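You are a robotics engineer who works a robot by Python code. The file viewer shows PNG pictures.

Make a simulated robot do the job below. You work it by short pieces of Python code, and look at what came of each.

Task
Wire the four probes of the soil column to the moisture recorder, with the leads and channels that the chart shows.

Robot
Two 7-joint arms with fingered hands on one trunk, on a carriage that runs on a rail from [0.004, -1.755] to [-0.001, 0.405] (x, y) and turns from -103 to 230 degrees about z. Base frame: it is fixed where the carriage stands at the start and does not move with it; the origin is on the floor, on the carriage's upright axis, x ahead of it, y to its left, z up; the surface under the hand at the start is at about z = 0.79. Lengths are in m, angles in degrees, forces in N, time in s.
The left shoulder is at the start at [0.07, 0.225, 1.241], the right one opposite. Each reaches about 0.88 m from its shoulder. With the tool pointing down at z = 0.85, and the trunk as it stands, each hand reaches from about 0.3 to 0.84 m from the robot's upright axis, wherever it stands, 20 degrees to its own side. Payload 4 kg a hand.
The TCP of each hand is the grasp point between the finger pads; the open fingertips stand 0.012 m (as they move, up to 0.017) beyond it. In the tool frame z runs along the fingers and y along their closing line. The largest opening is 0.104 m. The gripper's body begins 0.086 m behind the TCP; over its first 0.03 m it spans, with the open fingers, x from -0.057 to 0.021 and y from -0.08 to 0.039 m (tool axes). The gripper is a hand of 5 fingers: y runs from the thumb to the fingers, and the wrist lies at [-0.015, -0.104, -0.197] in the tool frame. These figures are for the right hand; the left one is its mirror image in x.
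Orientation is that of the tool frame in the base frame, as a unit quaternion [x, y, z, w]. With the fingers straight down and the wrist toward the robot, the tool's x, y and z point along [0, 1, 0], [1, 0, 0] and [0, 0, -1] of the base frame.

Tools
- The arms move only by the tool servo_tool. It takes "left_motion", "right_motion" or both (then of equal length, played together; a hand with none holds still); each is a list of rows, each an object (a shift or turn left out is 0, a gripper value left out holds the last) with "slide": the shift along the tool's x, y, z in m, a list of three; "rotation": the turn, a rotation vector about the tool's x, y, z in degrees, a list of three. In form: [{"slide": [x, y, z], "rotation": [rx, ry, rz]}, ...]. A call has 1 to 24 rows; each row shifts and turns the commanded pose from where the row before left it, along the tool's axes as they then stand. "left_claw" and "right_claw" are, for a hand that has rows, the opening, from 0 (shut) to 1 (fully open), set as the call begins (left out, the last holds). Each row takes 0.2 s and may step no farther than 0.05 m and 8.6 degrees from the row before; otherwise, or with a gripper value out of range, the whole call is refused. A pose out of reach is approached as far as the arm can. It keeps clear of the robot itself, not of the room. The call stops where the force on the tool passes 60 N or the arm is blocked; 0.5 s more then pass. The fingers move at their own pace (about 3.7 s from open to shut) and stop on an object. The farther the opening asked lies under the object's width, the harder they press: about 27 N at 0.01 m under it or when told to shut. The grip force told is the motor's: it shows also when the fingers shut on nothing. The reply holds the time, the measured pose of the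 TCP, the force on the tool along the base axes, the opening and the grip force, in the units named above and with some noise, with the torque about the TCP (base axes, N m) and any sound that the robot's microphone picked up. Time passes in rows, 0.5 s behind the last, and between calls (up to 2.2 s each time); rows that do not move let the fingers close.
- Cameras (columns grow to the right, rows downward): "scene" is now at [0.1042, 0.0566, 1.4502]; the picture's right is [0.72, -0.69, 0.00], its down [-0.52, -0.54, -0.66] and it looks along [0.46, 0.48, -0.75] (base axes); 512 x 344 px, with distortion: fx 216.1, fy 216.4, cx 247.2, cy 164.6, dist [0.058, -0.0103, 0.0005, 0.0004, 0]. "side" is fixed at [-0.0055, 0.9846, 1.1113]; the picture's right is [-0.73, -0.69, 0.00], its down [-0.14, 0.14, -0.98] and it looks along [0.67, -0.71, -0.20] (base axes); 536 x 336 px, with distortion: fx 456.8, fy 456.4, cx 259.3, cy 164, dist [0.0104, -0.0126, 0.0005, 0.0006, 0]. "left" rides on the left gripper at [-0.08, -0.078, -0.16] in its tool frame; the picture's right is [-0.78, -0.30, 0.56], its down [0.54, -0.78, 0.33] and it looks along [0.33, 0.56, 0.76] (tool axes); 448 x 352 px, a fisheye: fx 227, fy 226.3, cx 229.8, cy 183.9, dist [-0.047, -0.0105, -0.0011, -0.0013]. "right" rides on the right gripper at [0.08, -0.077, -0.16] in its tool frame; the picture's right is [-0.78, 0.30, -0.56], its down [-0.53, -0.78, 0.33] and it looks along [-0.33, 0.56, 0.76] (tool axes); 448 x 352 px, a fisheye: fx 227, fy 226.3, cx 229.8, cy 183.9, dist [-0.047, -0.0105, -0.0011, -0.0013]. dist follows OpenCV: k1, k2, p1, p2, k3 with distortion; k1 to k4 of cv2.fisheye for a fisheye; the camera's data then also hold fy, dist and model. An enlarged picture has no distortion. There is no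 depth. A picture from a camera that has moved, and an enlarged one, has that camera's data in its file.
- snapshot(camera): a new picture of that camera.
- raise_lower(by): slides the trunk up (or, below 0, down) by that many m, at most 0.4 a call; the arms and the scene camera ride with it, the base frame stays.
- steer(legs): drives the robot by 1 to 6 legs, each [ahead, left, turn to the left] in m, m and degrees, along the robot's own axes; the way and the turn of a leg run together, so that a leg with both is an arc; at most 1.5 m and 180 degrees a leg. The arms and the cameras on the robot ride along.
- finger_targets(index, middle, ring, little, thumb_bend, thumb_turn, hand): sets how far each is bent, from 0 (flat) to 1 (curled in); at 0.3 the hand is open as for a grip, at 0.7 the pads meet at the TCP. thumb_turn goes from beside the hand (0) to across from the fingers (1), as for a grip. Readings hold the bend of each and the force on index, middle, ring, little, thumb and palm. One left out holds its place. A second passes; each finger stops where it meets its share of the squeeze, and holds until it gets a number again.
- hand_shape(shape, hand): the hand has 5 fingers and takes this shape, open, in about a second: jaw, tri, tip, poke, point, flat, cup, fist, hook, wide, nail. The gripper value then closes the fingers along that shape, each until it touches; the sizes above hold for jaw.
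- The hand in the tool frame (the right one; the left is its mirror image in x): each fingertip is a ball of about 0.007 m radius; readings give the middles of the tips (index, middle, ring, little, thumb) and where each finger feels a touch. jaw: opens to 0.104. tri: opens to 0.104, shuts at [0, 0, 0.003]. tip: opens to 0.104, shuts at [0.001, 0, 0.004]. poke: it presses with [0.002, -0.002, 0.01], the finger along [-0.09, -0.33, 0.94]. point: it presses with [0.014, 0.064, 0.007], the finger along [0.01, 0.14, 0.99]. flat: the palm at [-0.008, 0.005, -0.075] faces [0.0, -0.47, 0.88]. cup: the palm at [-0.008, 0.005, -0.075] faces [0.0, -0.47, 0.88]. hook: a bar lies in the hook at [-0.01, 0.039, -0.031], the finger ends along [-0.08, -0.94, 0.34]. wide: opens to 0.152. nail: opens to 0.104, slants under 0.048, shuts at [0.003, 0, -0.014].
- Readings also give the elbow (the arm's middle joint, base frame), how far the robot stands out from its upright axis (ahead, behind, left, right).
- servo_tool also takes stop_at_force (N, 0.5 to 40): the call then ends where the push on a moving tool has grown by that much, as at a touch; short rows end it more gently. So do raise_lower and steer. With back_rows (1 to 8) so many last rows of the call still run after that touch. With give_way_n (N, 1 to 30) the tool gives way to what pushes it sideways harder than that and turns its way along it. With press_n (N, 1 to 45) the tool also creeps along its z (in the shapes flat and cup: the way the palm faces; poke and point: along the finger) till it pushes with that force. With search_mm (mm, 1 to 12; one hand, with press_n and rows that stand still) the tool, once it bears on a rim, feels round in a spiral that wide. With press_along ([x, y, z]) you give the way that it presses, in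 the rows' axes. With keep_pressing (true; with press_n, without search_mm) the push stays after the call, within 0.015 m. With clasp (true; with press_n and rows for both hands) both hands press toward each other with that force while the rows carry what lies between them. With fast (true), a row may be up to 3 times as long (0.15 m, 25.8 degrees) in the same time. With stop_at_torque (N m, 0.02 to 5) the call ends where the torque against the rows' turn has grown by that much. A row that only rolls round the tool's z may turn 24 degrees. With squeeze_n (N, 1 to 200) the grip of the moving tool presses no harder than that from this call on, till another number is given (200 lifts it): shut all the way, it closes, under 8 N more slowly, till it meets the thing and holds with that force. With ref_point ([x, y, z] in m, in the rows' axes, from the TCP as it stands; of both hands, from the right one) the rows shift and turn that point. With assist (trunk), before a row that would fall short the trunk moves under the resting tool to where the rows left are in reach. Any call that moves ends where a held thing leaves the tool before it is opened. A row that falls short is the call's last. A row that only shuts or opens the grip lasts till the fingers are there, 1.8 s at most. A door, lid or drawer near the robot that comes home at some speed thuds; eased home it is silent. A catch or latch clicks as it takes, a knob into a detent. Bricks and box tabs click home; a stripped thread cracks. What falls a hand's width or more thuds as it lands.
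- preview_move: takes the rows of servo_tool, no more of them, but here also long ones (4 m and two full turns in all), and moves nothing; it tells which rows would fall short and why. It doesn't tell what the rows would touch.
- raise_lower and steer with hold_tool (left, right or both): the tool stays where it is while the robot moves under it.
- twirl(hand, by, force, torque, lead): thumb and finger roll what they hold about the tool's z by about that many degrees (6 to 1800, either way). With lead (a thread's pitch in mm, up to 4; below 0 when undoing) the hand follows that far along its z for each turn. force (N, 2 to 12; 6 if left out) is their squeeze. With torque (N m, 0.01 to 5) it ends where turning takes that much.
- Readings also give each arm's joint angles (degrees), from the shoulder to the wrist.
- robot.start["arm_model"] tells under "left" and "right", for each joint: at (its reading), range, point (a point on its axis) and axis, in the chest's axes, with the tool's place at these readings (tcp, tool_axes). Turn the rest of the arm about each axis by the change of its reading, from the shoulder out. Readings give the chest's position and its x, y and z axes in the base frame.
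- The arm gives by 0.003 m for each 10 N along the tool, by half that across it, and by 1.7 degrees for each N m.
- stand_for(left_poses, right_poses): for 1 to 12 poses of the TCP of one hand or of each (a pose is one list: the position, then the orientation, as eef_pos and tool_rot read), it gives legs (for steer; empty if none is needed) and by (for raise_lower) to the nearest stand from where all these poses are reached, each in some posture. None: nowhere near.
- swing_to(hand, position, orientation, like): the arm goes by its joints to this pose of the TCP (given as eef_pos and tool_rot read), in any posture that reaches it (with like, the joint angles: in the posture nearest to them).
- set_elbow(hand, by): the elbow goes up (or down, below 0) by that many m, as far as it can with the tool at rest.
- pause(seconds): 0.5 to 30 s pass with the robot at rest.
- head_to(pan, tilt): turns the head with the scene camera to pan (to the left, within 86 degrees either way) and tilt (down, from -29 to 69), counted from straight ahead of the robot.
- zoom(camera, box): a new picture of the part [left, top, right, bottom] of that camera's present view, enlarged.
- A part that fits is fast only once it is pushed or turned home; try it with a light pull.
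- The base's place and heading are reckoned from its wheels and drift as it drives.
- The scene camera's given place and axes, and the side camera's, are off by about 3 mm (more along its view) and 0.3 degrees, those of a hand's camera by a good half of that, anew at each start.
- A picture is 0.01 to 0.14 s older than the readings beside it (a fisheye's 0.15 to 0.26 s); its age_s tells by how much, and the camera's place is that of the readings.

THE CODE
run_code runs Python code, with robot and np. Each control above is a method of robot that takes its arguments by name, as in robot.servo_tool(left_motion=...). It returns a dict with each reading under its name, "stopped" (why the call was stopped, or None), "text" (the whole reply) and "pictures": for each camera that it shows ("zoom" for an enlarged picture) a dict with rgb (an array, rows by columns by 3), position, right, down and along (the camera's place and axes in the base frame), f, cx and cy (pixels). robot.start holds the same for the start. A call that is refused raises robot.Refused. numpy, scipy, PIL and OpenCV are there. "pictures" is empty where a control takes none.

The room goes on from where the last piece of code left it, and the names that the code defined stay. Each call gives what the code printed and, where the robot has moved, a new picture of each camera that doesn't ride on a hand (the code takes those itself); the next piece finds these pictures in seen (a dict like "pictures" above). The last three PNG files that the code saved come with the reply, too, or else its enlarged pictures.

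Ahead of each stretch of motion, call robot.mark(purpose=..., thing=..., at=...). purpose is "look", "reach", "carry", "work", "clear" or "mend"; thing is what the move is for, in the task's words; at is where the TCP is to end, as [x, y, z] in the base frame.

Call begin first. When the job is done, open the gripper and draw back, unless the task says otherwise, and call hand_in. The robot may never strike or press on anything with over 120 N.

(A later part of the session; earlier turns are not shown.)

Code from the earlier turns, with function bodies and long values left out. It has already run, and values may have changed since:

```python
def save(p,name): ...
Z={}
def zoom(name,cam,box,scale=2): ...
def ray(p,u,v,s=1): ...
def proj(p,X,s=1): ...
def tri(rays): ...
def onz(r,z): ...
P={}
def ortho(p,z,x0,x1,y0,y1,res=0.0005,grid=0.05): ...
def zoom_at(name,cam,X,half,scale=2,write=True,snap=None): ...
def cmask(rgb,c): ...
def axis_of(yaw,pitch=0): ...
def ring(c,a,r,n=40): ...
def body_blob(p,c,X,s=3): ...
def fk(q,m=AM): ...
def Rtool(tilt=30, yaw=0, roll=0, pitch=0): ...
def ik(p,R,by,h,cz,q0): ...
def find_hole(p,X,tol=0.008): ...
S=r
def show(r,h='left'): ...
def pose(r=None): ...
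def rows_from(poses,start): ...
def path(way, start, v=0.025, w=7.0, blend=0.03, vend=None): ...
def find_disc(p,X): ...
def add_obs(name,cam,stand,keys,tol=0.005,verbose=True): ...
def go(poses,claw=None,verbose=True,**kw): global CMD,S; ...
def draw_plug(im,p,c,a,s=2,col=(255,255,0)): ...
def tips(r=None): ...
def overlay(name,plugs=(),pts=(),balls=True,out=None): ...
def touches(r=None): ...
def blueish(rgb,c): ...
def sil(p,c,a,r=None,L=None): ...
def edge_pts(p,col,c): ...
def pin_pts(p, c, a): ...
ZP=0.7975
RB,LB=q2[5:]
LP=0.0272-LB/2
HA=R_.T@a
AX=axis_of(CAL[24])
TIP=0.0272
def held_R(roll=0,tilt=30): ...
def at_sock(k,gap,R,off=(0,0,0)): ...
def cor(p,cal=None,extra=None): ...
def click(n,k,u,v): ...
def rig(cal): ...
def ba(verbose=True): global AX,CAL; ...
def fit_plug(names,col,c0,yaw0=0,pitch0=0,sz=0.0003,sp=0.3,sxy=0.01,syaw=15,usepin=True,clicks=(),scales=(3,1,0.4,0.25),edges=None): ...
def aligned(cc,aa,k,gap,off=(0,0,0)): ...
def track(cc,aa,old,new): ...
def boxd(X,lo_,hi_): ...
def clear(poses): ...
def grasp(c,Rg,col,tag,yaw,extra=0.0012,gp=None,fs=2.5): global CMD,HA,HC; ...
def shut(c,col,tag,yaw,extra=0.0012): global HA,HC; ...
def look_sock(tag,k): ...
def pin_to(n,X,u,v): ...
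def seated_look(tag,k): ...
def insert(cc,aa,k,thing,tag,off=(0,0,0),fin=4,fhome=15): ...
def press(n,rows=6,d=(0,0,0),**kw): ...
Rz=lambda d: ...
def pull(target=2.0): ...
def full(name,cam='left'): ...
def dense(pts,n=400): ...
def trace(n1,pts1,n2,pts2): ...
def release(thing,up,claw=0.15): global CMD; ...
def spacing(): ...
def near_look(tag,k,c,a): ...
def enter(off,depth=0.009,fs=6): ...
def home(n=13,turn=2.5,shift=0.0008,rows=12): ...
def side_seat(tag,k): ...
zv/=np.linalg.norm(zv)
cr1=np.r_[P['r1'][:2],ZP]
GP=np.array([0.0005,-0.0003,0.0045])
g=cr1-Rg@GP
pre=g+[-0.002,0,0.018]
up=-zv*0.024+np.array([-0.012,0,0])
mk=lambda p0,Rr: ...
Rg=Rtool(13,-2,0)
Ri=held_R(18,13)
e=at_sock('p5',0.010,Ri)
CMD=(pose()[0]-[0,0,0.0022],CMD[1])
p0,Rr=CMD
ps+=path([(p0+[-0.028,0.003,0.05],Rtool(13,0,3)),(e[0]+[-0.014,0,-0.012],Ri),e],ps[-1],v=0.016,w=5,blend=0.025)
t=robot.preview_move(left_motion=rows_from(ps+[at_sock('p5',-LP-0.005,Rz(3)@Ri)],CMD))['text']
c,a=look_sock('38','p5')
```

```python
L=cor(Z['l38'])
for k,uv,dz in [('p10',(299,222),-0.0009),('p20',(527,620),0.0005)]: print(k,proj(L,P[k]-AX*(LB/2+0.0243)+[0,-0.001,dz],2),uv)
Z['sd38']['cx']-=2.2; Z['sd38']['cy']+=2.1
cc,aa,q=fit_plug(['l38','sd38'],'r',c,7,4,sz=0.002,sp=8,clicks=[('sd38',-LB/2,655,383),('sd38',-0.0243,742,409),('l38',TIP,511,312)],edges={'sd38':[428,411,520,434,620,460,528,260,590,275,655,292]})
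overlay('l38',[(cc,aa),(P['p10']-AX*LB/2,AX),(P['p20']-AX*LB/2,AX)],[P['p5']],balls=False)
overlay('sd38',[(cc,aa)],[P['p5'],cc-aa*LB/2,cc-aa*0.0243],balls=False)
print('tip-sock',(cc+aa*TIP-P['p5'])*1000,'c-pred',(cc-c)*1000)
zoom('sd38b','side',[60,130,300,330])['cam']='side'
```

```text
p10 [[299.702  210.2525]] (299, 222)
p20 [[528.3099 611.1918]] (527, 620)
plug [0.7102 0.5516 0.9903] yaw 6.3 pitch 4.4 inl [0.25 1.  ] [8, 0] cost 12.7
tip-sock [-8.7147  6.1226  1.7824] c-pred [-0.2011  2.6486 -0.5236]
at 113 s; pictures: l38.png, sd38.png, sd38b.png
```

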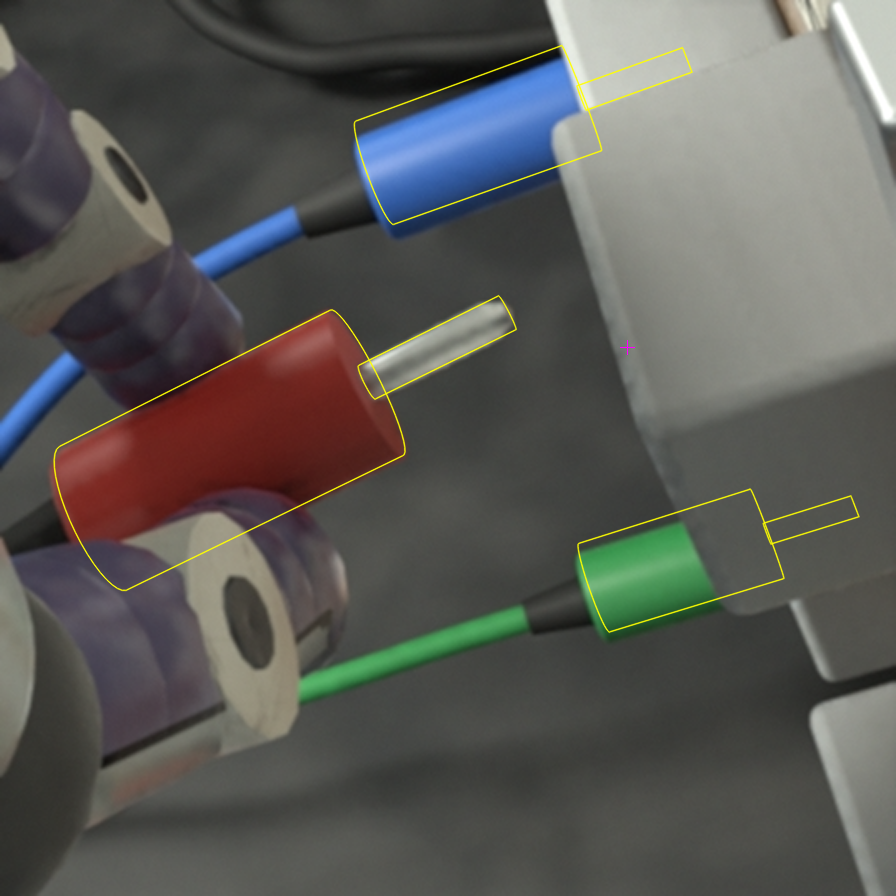

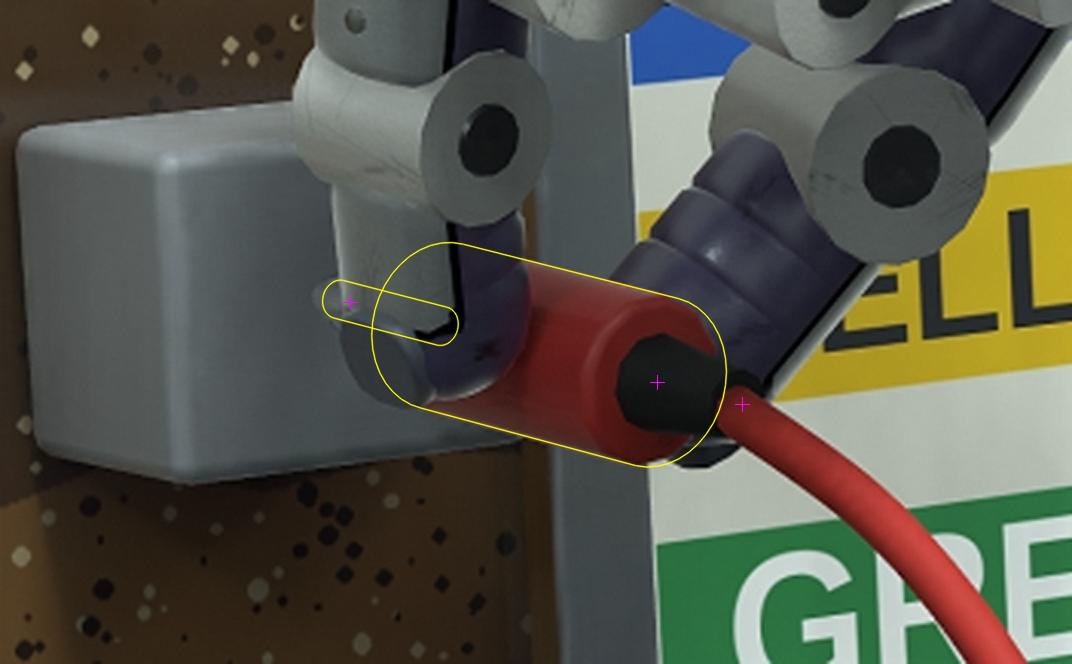

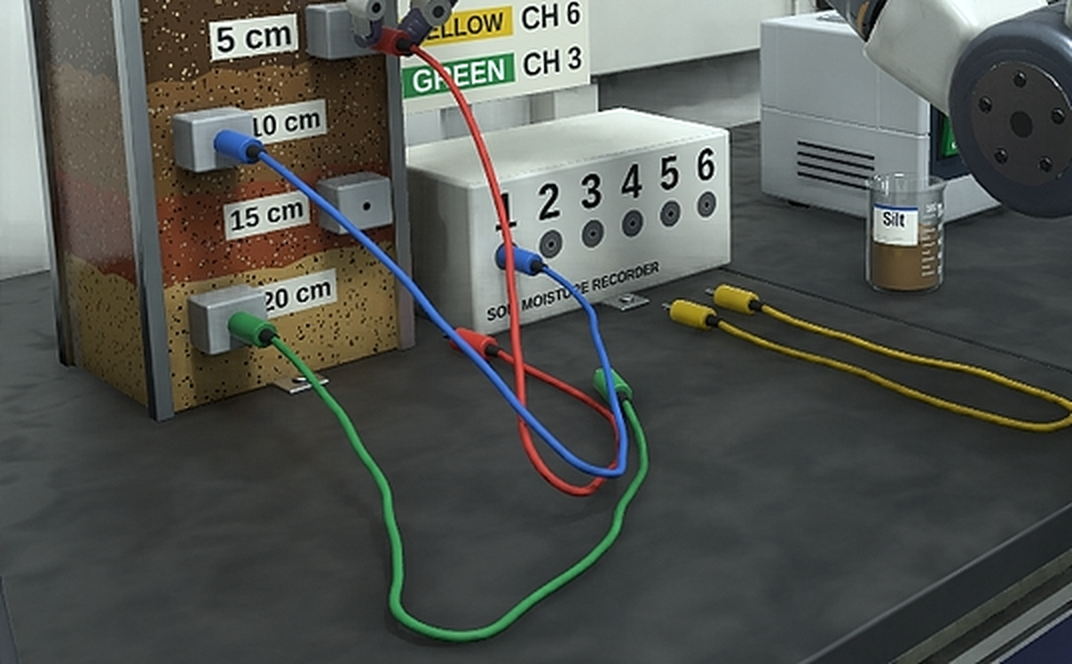

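```python
Z['l38']['cy']+=5.5
cc,aa,q=fit_plug(['l38','sd38'],'r',cc,7,4,sz=0.002,sp=8,clicks=[('sd38',-LB/2,655,383),('sd38',-0.0243,742,409),('l38',TIP,511,312),('sd38',TIP,330,299)],edges={'sd38':[428,411,520,434,620,460,528,260,590,275,655,292]})
print('tip-sock',(cc+aa*TIP-P['p5'])*1000)
robot.mark(purpose='work',thing='red lead plug into the 5 cm probe',at=at_sock('p5',-LP,Ri)[0].tolist())
old=CMD; e=aligned(cc,aa,'p5',0.003)
go(path([e],CMD,v=0.004,w=3,blend=0.002),squeeze_n=200); c,a=track(cc,aa,old,e)
near_look('39','p5',c,a); overlay('l39',[(c,a),(P['p10']-AX*LB/2,AX),(P['p20']-AX*LB/2,AX)],[P['p5']],balls=False)
```

```text
plug [0.7103 0.5522 0.9905] yaw 7.3 pitch 4.6 inl [0.29 1.  ] [8, 0] cost 16.4
tip-sock [-8.7612  7.1238  2.069 ]
t 113.9 stopped None pos [0.7112, 0.5479, 0.9961] F [0.5, 0.1, 0.0] T [0.01, 0.01, 0.02] w 0.007 gf 11.7 ff [11.5, 0.0, 0.1, 0.0, 11.3, 0.1]
 bend [0.67, 1.0, 1.0, 1.0, 0.66, 1.0] tips [[-0.0008, 0.0086, 0.0034], [0.0079, -0.0035, -0.0593], [0.026, -0.0047, -0.0649], [0.0373, -0.0055, -0.0709], [-0.0003, -0.0128, 0.0029]]
 q [32.4, 13.5, 28.9, 91.4, -61.2, -99.6, 65.5] elbow [0.3858, 0.376, 0.9741] chest [-0.0012, 0.2503, 1.241]
  left_touch [[-0.0012, 0.0043, 0.0055], None, None, None, [0.0002, -0.0073, 0.0043]]
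  left joints allow a turn about the tool's z of [290.0, -120.0]
 err mm [-0.9  2.  -0.2] deg [ 0.08 -0.13  0.19]
at 114 s; pictures: scene, side, sd39.png, l39.png
```

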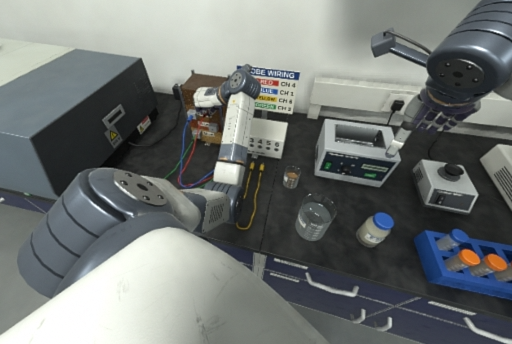

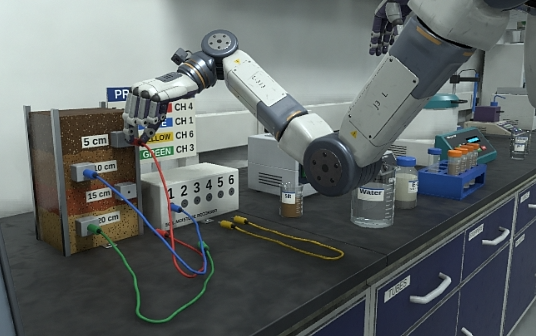

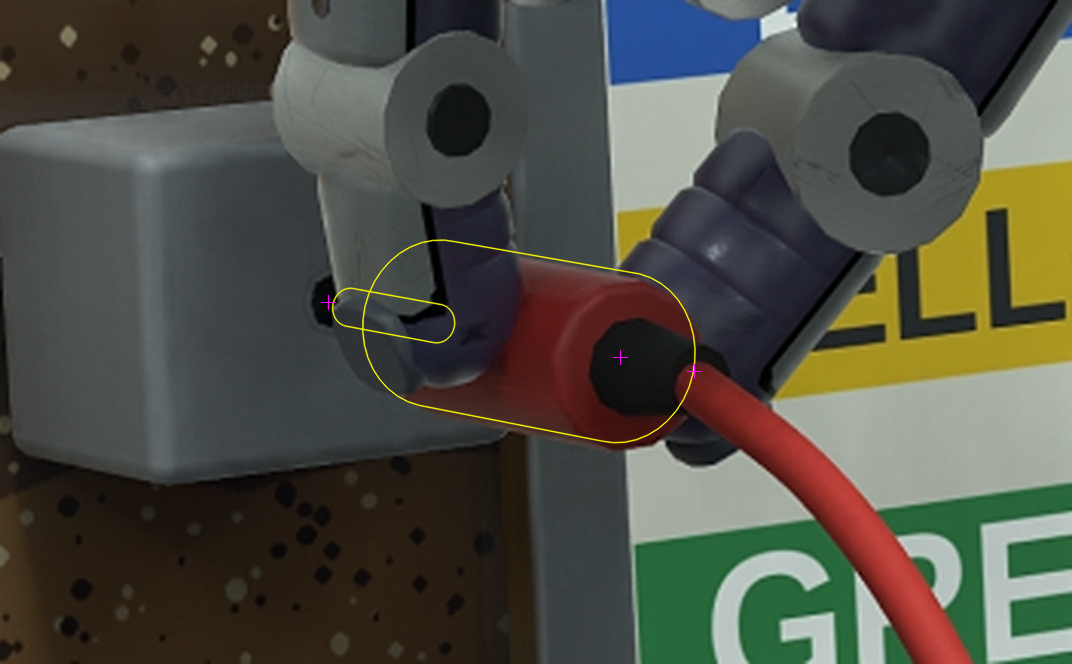

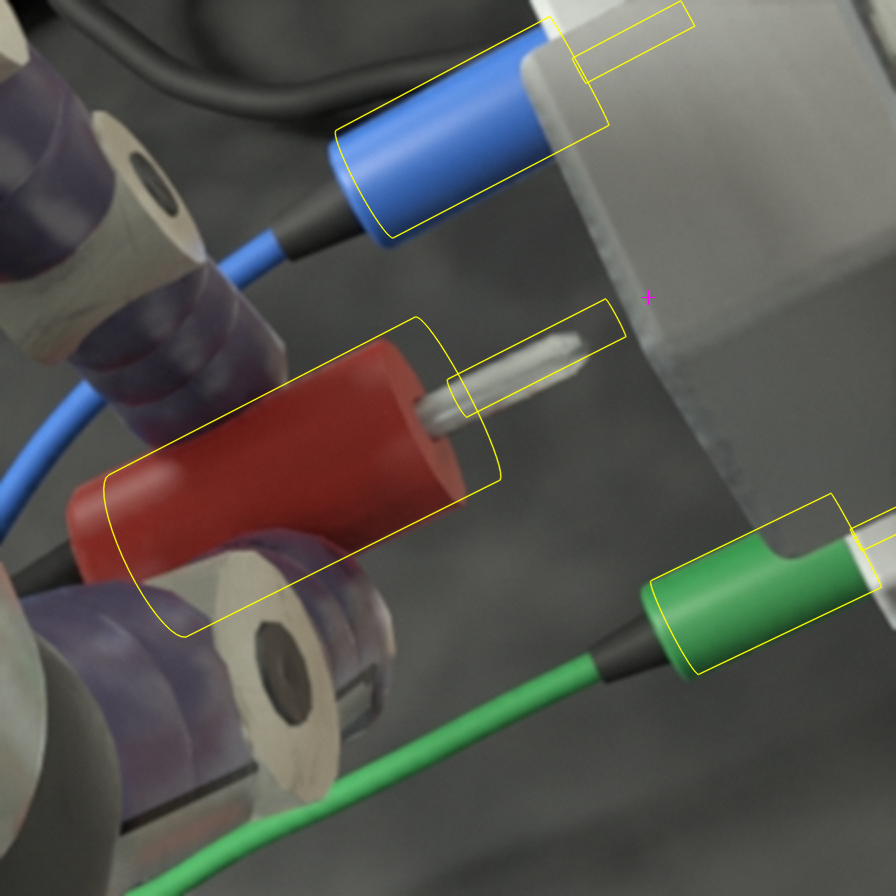

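```python
Z['l39']['cx']-=4; Z['l39']['cy']+=4.5
cc,aa,q=fit_plug(['l39','sd39'],'r',c-AX*0.002,0,0.5,sz=0.002,sp=8,clicks=[('sd39',-LB/2,632,367),('sd39',-0.0243,704,387),('l39',TIP,583,344)],edges={'sd39':[440,409,520,429,600,447,520,257,580,268,630,279]})
d=cc+aa*TIP-P['p5']; print('tip-sock',d*1000)
def enter2(cc,aa,k,depth=0.006,fs=6):
    e=aligned(cc,aa,k,0.0015); st=pose()[0]
    ps=path([e],CMD,v=0.003,w=3,blend=0.001)+[(e[0]+AX*d,e[1]) for d in np.linspace(0,depth+0.0015,5)[1:]]
    go(ps,stop_at_force=fs); print('moved',(pose()[0]-st)*1000); return not S['stopped']
assert abs(d[1])<0.002 and abs(d[2])<0.002
if enter2(cc,aa,'p5'): home(n=16,rows=15)
side_seat('40','p5')
```

```text
plug [0.7134 0.5483 0.9902] yaw -0.8 pitch 1.0 inl [0.31 1.  ] [8, 0] cost 11.7
tip-sock [-5.3047 -0.6065  0.0002]
t 115.9 stopped None pos [0.7213, 0.5474, 0.9953] F [-3.7, 0.8, -0.2] T [-0.01, -0.01, -0.02] w 0.007 gf 25.1 ff [18.4, 0.0, 0.0, 0.1, 17.3, 0.0]
 bend [0.67, 1.0, 1.0, 1.0, 0.66, 1.0] tips [[-0.0008, 0.0086, 0.0034], [0.0079, -0.0035, -0.0593], [0.026, -0.0047, -0.0649], [0.0373, -0.0055, -0.0709], [-0.0003, -0.0128, 0.0029]]
 q [34.8, 14.4, 28.7, 87.3, -61.8, -99.8, 66.5] elbow [0.3998, 0.3734, 0.9813] chest [-0.002, 0.2506, 1.2408]
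  left_touch [[-0.0009, 0.0046, 0.004], None, None, None, [-0.0004, -0.0078, 0.0035]]
  left joints allow a turn about the tool's z of [290.0, -110.0]
 err mm [-2.2  1.5 -1.5] deg [0.01 0.02 0.11]
moved [10.1 -0.5 -0.8]
t 119.2 stopped None pos [0.7326, 0.5456, 0.997] F [-10.9, 0.2, 0.6] T [-0.01, -0.01, 0.03] w 0.0051 gf 27.1 ff [23.6, 0.0, 0.0, 0.1, 23.4, 0.0]
 bend [0.68, 1.0, 1.0, 1.0, 0.66, 1.0] tips [[-0.0008, 0.0086, 0.0034], [0.0079, -0.0035, -0.0593], [0.026, -0.0047, -0.0649], [0.0373, -0.0055, -0.0709], [0.0015, -0.0128, 0.0026]]
 q [37.6, 15.0, 28.5, 82.4, -63.3, -100.1, 70.0] elbow [0.411, 0.3744, 0.9936] chest [-0.0027, 0.2507, 1.2413]
  left_mean force [-10.31, 0.42, 1.24]
  left_touch [[-0.0009, 0.0062, 0.0044], None, None, None, [0.0007, -0.0078, 0.0043]]
  right_mean force [0.02, 0.02, 0.09]
  left joints allow a turn about the tool's z of [280.0, -100.0]
  heard snap
 err mm [9.1 0.5 0.5] deg [-0.23  0.02  0.39]
moved [11.3 -1.8  1.7]
at 119 s; pictures: scene, side, sd40.png
```

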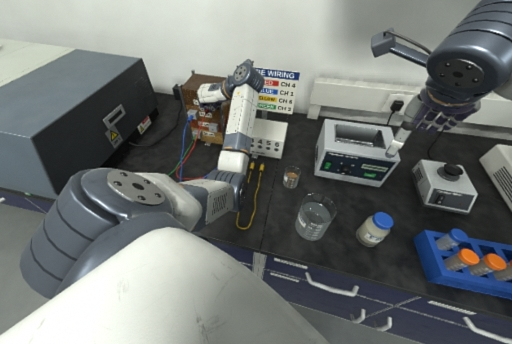

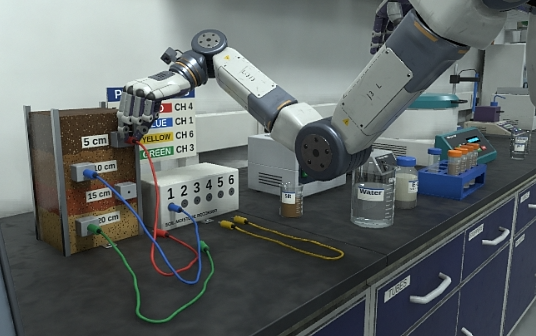

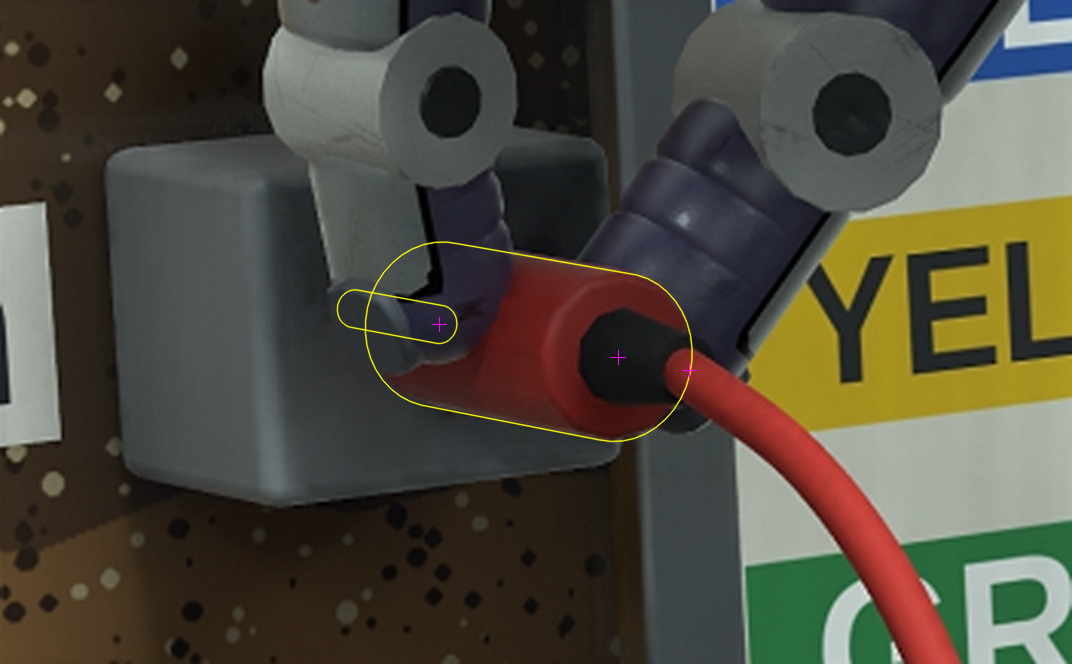

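```python
def pull(target=2.5,**kw):
    st=pose()[0]; d=(-S['left_ft_force'][0]+target)/1.75*1e-3
    go([(CMD[0]-AX*d*f,CMD[1]) for f in (0.45,0.8,1,1,1)],**kw); print('moved',(pose()[0]-st)*1000)
pull(2.5,squeeze_n=17)
side_seat('41','p5'); zoom('sd41b','side',[130,185,350,320])['cam']='side'
zoom_at('sc41','scene',np.array([0.63,0.46,0.8]),55)
```

```text
t 120.4 stopped None pos [0.7288, 0.5455, 0.9966] F [-1.1, -0.1, 1.8] T [0.0, -0.01, -0.04] w 0.0059 gf 17.3 ff [16.1, 0.1, 0.0, 0.0, 15.2, 0.0]
 bend [0.67, 1.0, 1.0, 1.0, 0.66, 1.0] tips [[-0.0018, 0.0085, 0.004], [0.0079, -0.0035, -0.0593], [0.026, -0.0047, -0.0649], [0.0373, -0.0055, -0.0709], [-0.0022, -0.012, 0.0032]]
 q [36.8, 14.6, 28.6, 84.1, -63.1, -100.1, 69.4] elbow [0.4033, 0.3723, 0.9897] chest [-0.0009, 0.2509, 1.2409]
  left_mean force [0.6, 0.11, 2.33]
  left_touch [[-0.002, 0.0049, 0.0049], None, None, None, [-0.0008, -0.0081, 0.0037]]
  right_mean force [-0.23, -0.09, 0.32]
  left joints allow a turn about the tool's z of [290.0, -110.0]
 err mm [ 3.9 -0.1 -0.4] deg [ 0.04 -0.04 -0.47]
moved [-3.8 -0.1 -0.4]
at 120 s; pictures: scene, side, sd41.png, sd41b.png, sc41.png
```

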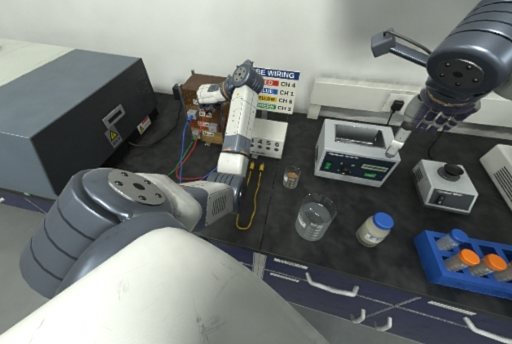

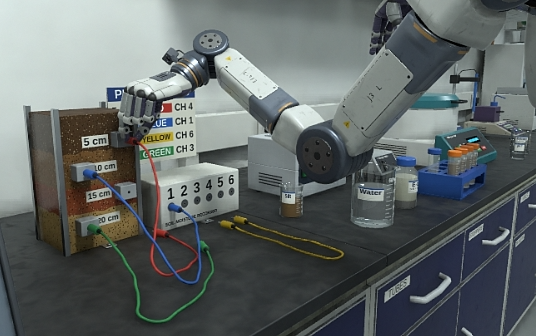

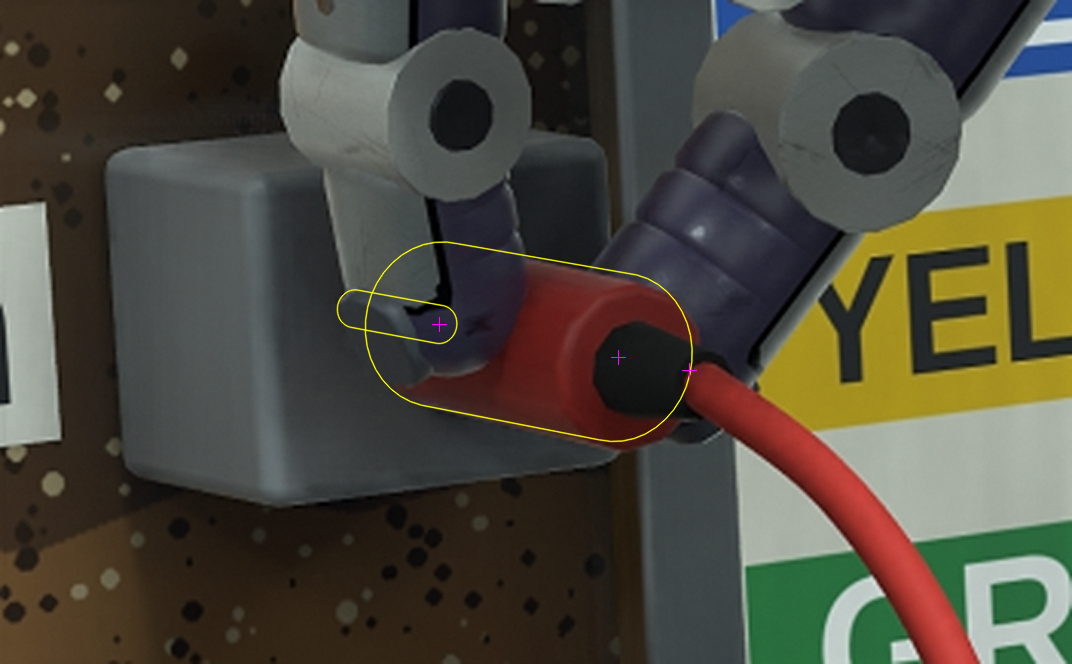

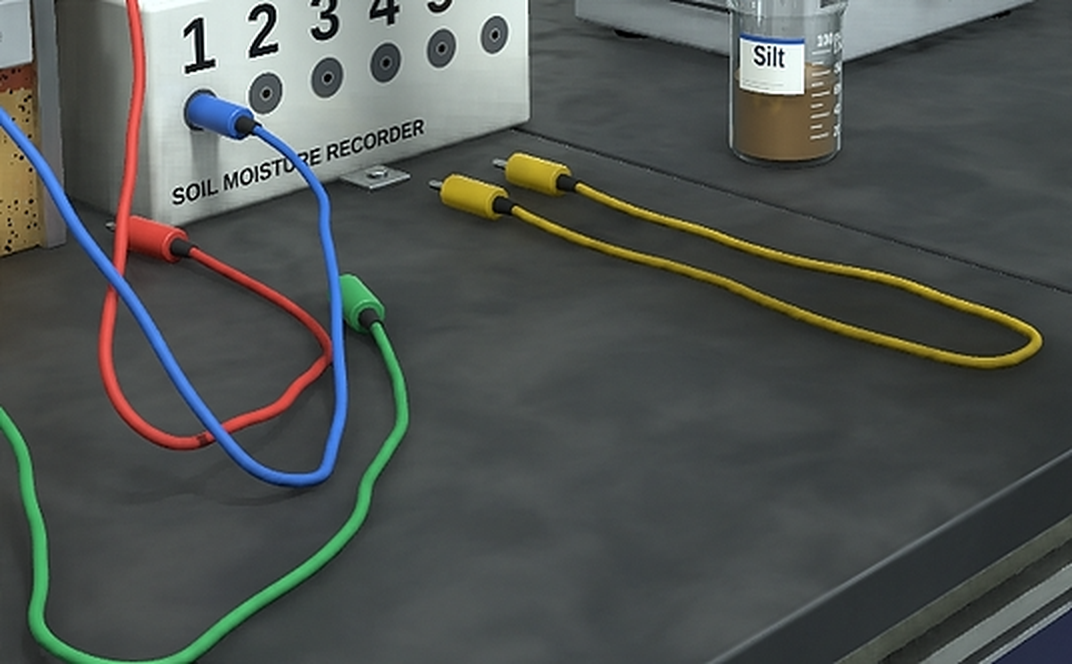

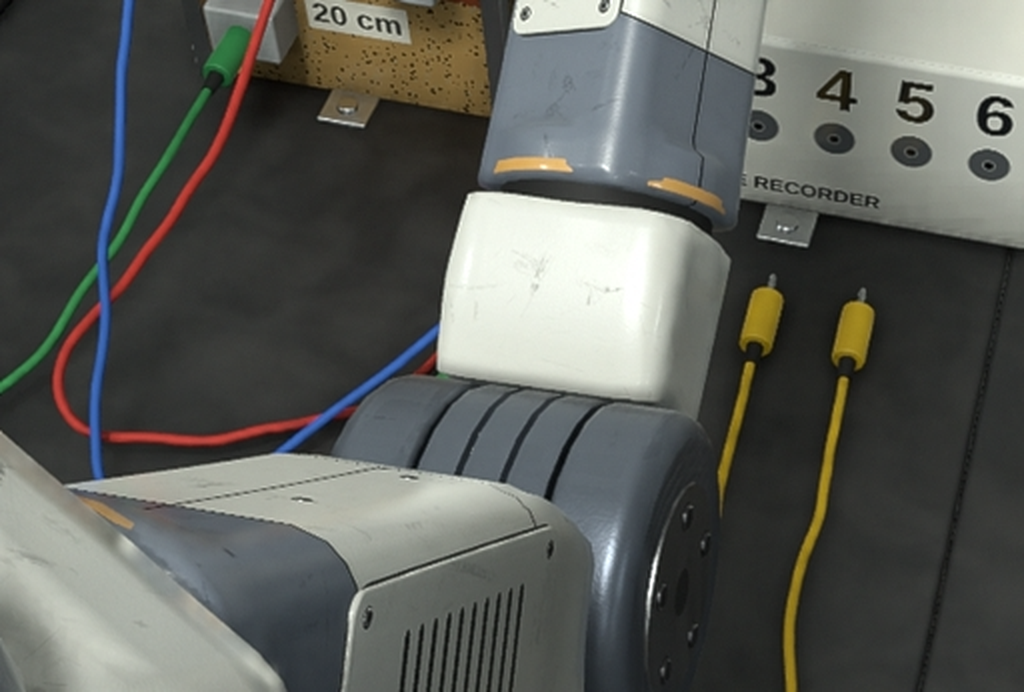

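```python
st=pose()[0]; go([(CMD[0]-AX*0.0016+[0,0,0.0005],CMD[1])]*3); print((pose()[0]-st)*1000)
assert S['left_mean force'][0]>1.8
cy2,ay,qy=fit_plug(['sc41','sd41b'],'y',P['y2'],1,0,sz=0.001,sxy=0.002,syaw=4)
cy2=np.r_[cy2[:2],ZP]
Rg=Rtool(13,2,0); g=cy2-Rg@GP; pre=g+[-0.001,0,0.018]
p0,Rr=pose(); zv=Rr[:,2]-AX*(Rr[:,2]@AX); zv/=np.linalg.norm(zv); up=-zv*0.026+np.array([-0.012,0,0])
mk=lambda p0,Rr: path([(p0+up,Rr),(np.array([0.69,0.46,1.005]),Rtool(13,0,10)),(pre+[0,0.005,0.06],Rg),(pre,Rg)],(p0,Rr),v=0.024,w=6,blend=0.025)
assert clear(mk(p0,Rr)[1:]+[(g,Rg)])>0.006
release('red lead plug in the 5 cm probe',up,0.18)
robot.mark(purpose='reach',thing='yellow lead plug',at=g.tolist())
go(mk(*CMD),squeeze_n=12); print(spacing())
side_seat('42b','p5')
zoom_at('l42','left',cy2+[0,0,0.006],46); c,a,q=fit_plug('l42','y',cy2,1,syaw=4,sxy=0.003); overlay('l42',[(c,a)])
zoom_at('sd42','side',cy2+[0,0,0.01],35); overlay('sd42',[(c,a)])
```

```text
t 121.0 stopped None pos [0.7285, 0.5444, 0.9961] F [2.7, 0.5, 2.8] T [-0.01, 0.0, -0.05] w 0.0062 gf 16.8 ff [15.7, 0.0, 0.1, 0.0, 15.6, 0.0]
 bend [0.68, 1.0, 1.0, 1.0, 0.66, 1.0] tips [[-0.0028, 0.0088, 0.0046], [0.0079, -0.0035, -0.0593], [0.026, -0.0047, -0.0649], [0.0373, -0.0055, -0.0709], [-0.0026, -0.0132, 0.0035]]
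 q [36.6, 14.6, 28.7, 84.5, -63.0, -100.1, 69.2] elbow [0.4046, 0.3731, 0.9906] chest [-0.0, 0.2509, 1.2406]
  left_mean force [2.52, -0.16, 2.56]
  left_touch [[-0.0025, 0.0049, 0.0053], None, None, None, [-0.001, -0.0072, 0.0041]]
  right_mean force [0.04, -0.11, -0.09]
  left joints allow a turn about the tool's z of [290.0, -110.0]
 err mm [ 5.2 -1.1 -1.4] deg [ 0.05 -0.14 -0.6 ]
[-0.3 -1.1 -0.5]
plug [0.6755 0.3256 0.7976] yaw 2.8 pitch 0.1 inl [0.22 0.26] [0, 0] cost 38.7
[(('cuff', 'silt'), 0.027), (('knuck', 'silt'), 0.042), (('knuck', 'col'), 0.054), (('wrist', 'silt'), 0.06)]
t 121.9 stopped None pos [0.729, 0.5464, 0.9956] F [0.4, 0.0, 0.0] T [-0.02, 0.01, 0.02] w 0.0202 gf 0.0 ff [0.0, 0.0, 0.1, 0.0, 0.0, 0.0]
 bend [0.62, 0.97, 0.99, 1.0, 0.62, 1.0] tips [[-0.0003, 0.0177, 0.0044], [0.0088, -0.0039, -0.0531], [0.0248, -0.0057, -0.0611], [0.0368, -0.0084, -0.0682], [-0.0015, -0.0192, 0.0033]]
 q [36.8, 14.6, 28.6, 84.1, -63.1, -100.2, 69.3] elbow [0.4073, 0.375, 0.9896] chest [0.0001, 0.2511, 1.2406]
  left joints allow a turn about the tool's z of [290.0, -110.0]
 err mm [ 4.2  0.8 -1.9] deg [-0.07  0.07 -0.46]
t 125.6 stopped None pos [0.675, 0.324, 0.8175] F [-0.9, -0.5, -0.2] T [-0.01, 0.03, 0.02] w 0.0184 gf 0.0 ff [0.0, 0.1, 0.0, 0.1, 0.1, 0.1]
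 bend [0.62, 0.93, 0.95, 0.96, 0.62, 1.0] tips [[-0.0003, 0.0177, 0.0044], [0.0076, -0.0039, -0.0488], [0.0248, -0.007, -0.0566], [0.0357, -0.0093, -0.0627], [-0.0001, -0.0175, 0.0031]]
 q [26.3, -0.5, 14.2, 79.3, -47.5, -103.5, 104.5] elbow [0.3178, 0.3161, 0.9437] chest [-0.0, 0.251, 1.2406]
  left joints allow a turn about the tool's z of [320.0, -100.0]
 err mm [ 1.1 -1.9 -2.5] deg [ 0.42 -0.32  0.47]
0.0352
plug [0.675  0.3228 0.7976] yaw 2.6 pitch 0.0 inl [0.54] [8] cost 12.3
at 126 s; pictures: scene, side, sd42b.png, l42.png, sd42.png
```

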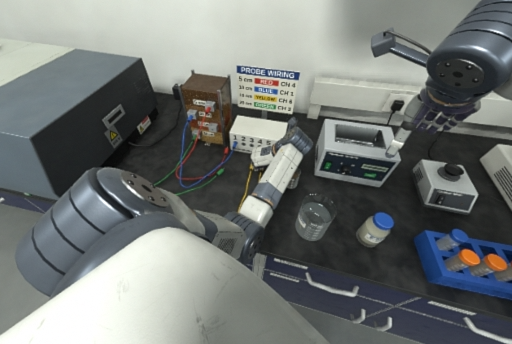

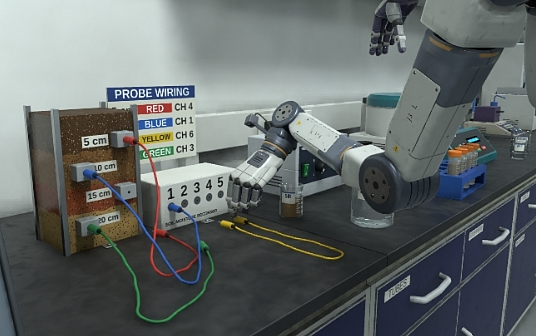

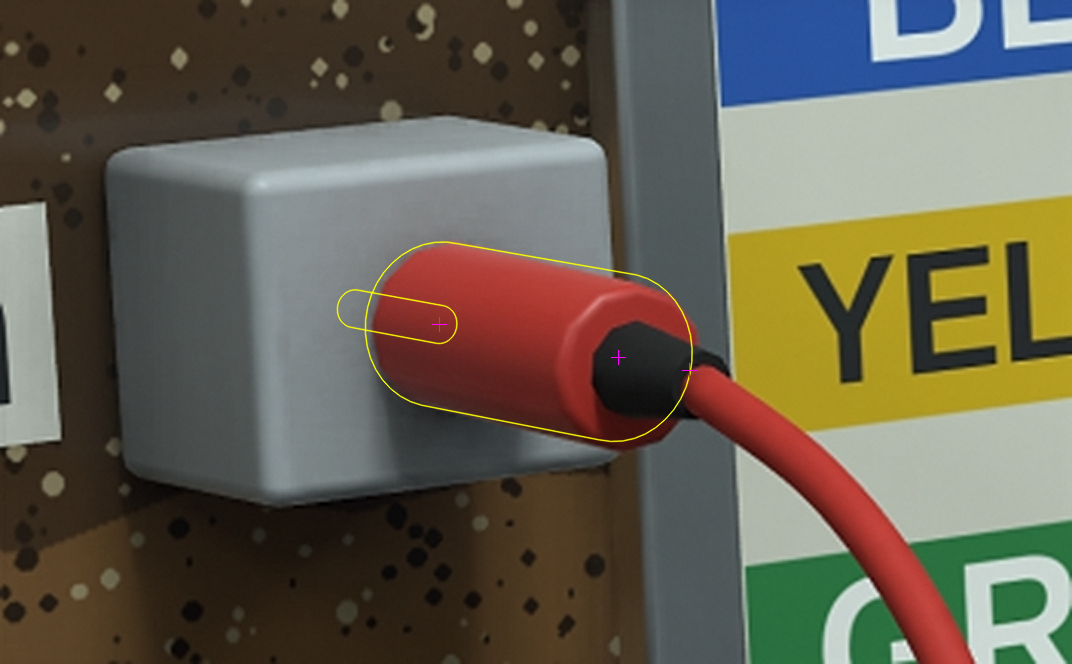

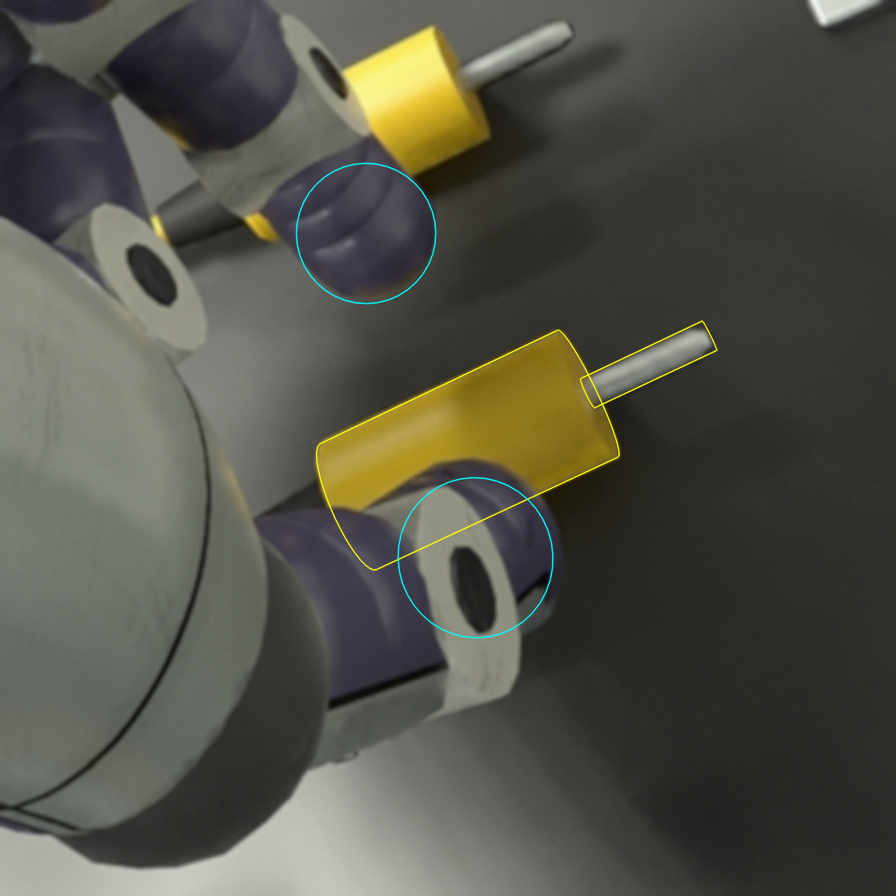

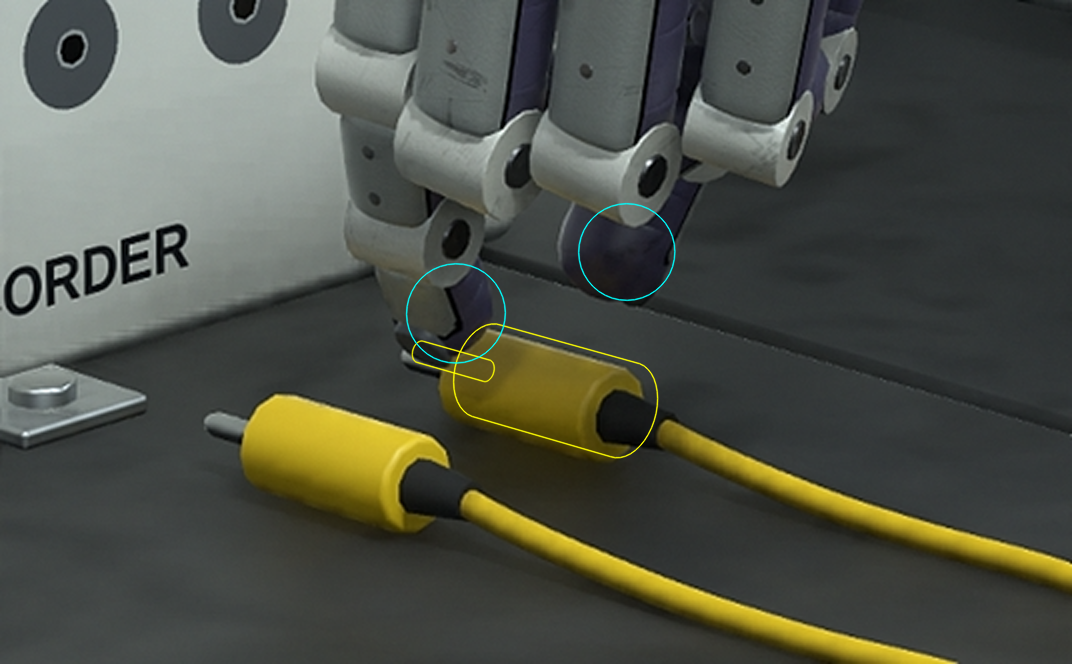

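```python
Rg=Rtool(13,3,-0.5)
ok=grasp(c,Rg,'y','43',3,fs=3.0,extra=0.002)
t=touches(); good=ok and (t[0][2]+t[1][2])/2<0.7992 and np.linalg.norm(t[0]-t[1])>0.0128
print('good',good)
if good:
    HA=HA*[1,0.3,1]; HA/=np.linalg.norm(HA)
    Ri=held_R(0,13); e=at_sock('ch6',0.009,Ri)
    robot.mark(purpose='carry',thing='yellow lead plug to recorder channel 6',at=at_sock('ch6',-LP,Ri)[0].tolist())
    CMD=(pose()[0]-[0,0,0.002],CMD[1]); p0,Rr=CMD
    ps=[(p0+[0,0,0.005],Rr),(p0+[0,0,0.013],Rr)]
    ps+=path([(p0+[0.003,-0.006,0.032],Rr),(e[0]+[-0.01,0,0.0],Ri),e],ps[-1],v=0.013,w=5,blend=0.02)
    assert clear(ps+[at_sock('ch6',-LP-0.002,Rz(3)@Ri)])>0.006
    t=robot.preview_move(left_motion=rows_from(ps+[at_sock('ch6',-LP-0.005,Rz(3)@Ri)],CMD))['text']; print(t)
    assert t.startswith('every')
    go(ps)
    c,a=look_sock('44','ch6')
```

```text
t 128.3 stopped stopped in row 10 (left hand): the force on the tool changed by as much as was asked; the commanded pose now lies on the row's line, as far along as the tool got pos [0.6752, 0.3258, 0.8028] F [0.6, 0.1, 1.1] T [0.02, -0.01, -0.02] w 0.0179 gf 0.1 ff [0.9, 0.0, 0.0, 0.0, 0.1, 0.1]
 bend [0.62, 0.93, 0.95, 0.96, 0.62, 1.0] tips [[-0.0001, 0.0158, 0.0038], [0.0076, -0.0039, -0.0488], [0.0248, -0.007, -0.0566], [0.0357, -0.0093, -0.0627], [-0.0001, -0.0175, 0.0031]]
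 q [25.9, -0.8, 15.3, 77.6, -46.6, -101.7, 106.0] elbow [0.3175, 0.3199, 0.9438] chest [-0.0001, 0.251, 1.2405]
  left_touch [[0.0047, 0.0162, 0.0106], None, None, None, None]
  left joints allow a turn about the tool's z of [320.0, -100.0]
  stopped in row 10 (left hand) the force on the tool changed by as much as was asked; the commanded pose now lies on the row's line, as far along as the tool got
 err mm [0.7 2.7 4.9] deg [-0.18 -0.09 -0.08]
touch z 0.0007348327665386289
t 129.9 stopped None pos [0.6747, 0.3253, 0.8018] F [0.1, 1.1, 4.4] T [0.04, 0.0, 0.02] w 0.0097 gf 12.4 ff [14.4, 0.0, 0.0, 0.0, 12.0, 0.0]
 bend [0.66, 0.98, 0.99, 1.0, 0.66, 1.0] tips [[-0.0011, 0.0116, 0.0037], [0.0082, -0.0042, -0.0537], [0.0251, -0.0063, -0.0621], [0.0356, -0.0087, -0.0672], [-0.0001, -0.012, 0.0027]]
 q [25.8, -0.9, 15.3, 77.5, -46.7, -101.5, 106.2] elbow [0.3175, 0.3199, 0.9438] chest [-0.0006, 0.2502, 1.2407]
  left_mean force [0.56, 1.03, 4.94]
  left_touch [[0.0012, 0.0078, 0.0063], None, None, None, [0.0004, -0.0071, 0.0043]]
  right_mean force [-0.09, 0.05, 0.09]
  left joints allow a turn about the tool's z of [320.0, -90.0]
 err mm [-0.5 -0.5  1. ] deg [ 0.12 -0.11  0.01]
[array([0.6746, 0.333 , 0.7953]), array([0.6757, 0.3182, 0.7976])]
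plug [0.673  0.3266 0.7977] yaw 1.8 pitch 0.1 inl [0.43] [8] cost 13.3
[0.0025 0.0014 0.0037] [-0.9736 -0.02    0.2275]
good True
[(('knuck', 'rec'), 0.019), (('cuff', 'silt'), 0.03), (('cuff', 'rec'), 0.042), (('knuck', 'silt'), 0.044)]
every row is in reach
left fingertips at the last pose, as now bent (base frame): [[0.742, 0.292, 0.84], [0.721, 0.276, 0.895], [0.703, 0.272, 0.899], [0.691, 0.27, 0.901], [0.742, 0.269, 0.841]]
t 132.2 stopped None pos [0.7139, 0.2834, 0.8434] F [0.1, 0.2, 0.1] T [-0.01, 0.01, 0.01] w 0.0081 gf 5.6 ff [5.2, 0.0, 0.1, 0.0, 5.0, 0.0]
 bend [0.65, 1.0, 1.0, 1.0, 0.66, 1.0] tips [[-0.001, 0.0124, 0.0046], [0.0074, -0.0034, -0.0591], [0.0254, -0.0042, -0.0652], [0.0367, -0.0067, -0.071], [-0.0001, -0.012, 0.0027]]
 q [35.9, -1.0, 13.1, 68.6, -48.5, -103.1, 105.3] elbow [0.36, 0.2919, 0.9752] chest [-0.0005, 0.2514, 1.2409]
  left_touch [[0.0001, 0.0065, 0.0053], None, None, None, [-0.0004, -0.0067, 0.0038]]
  left joints allow a turn about the tool's z of [310.0, -80.0]
 err mm [ 1.2  1.5 -1.4] deg [-0.31  0.29 -0.05]
at 132 s; pictures: scene, side, l43.png, l44.png, sd44.png
```

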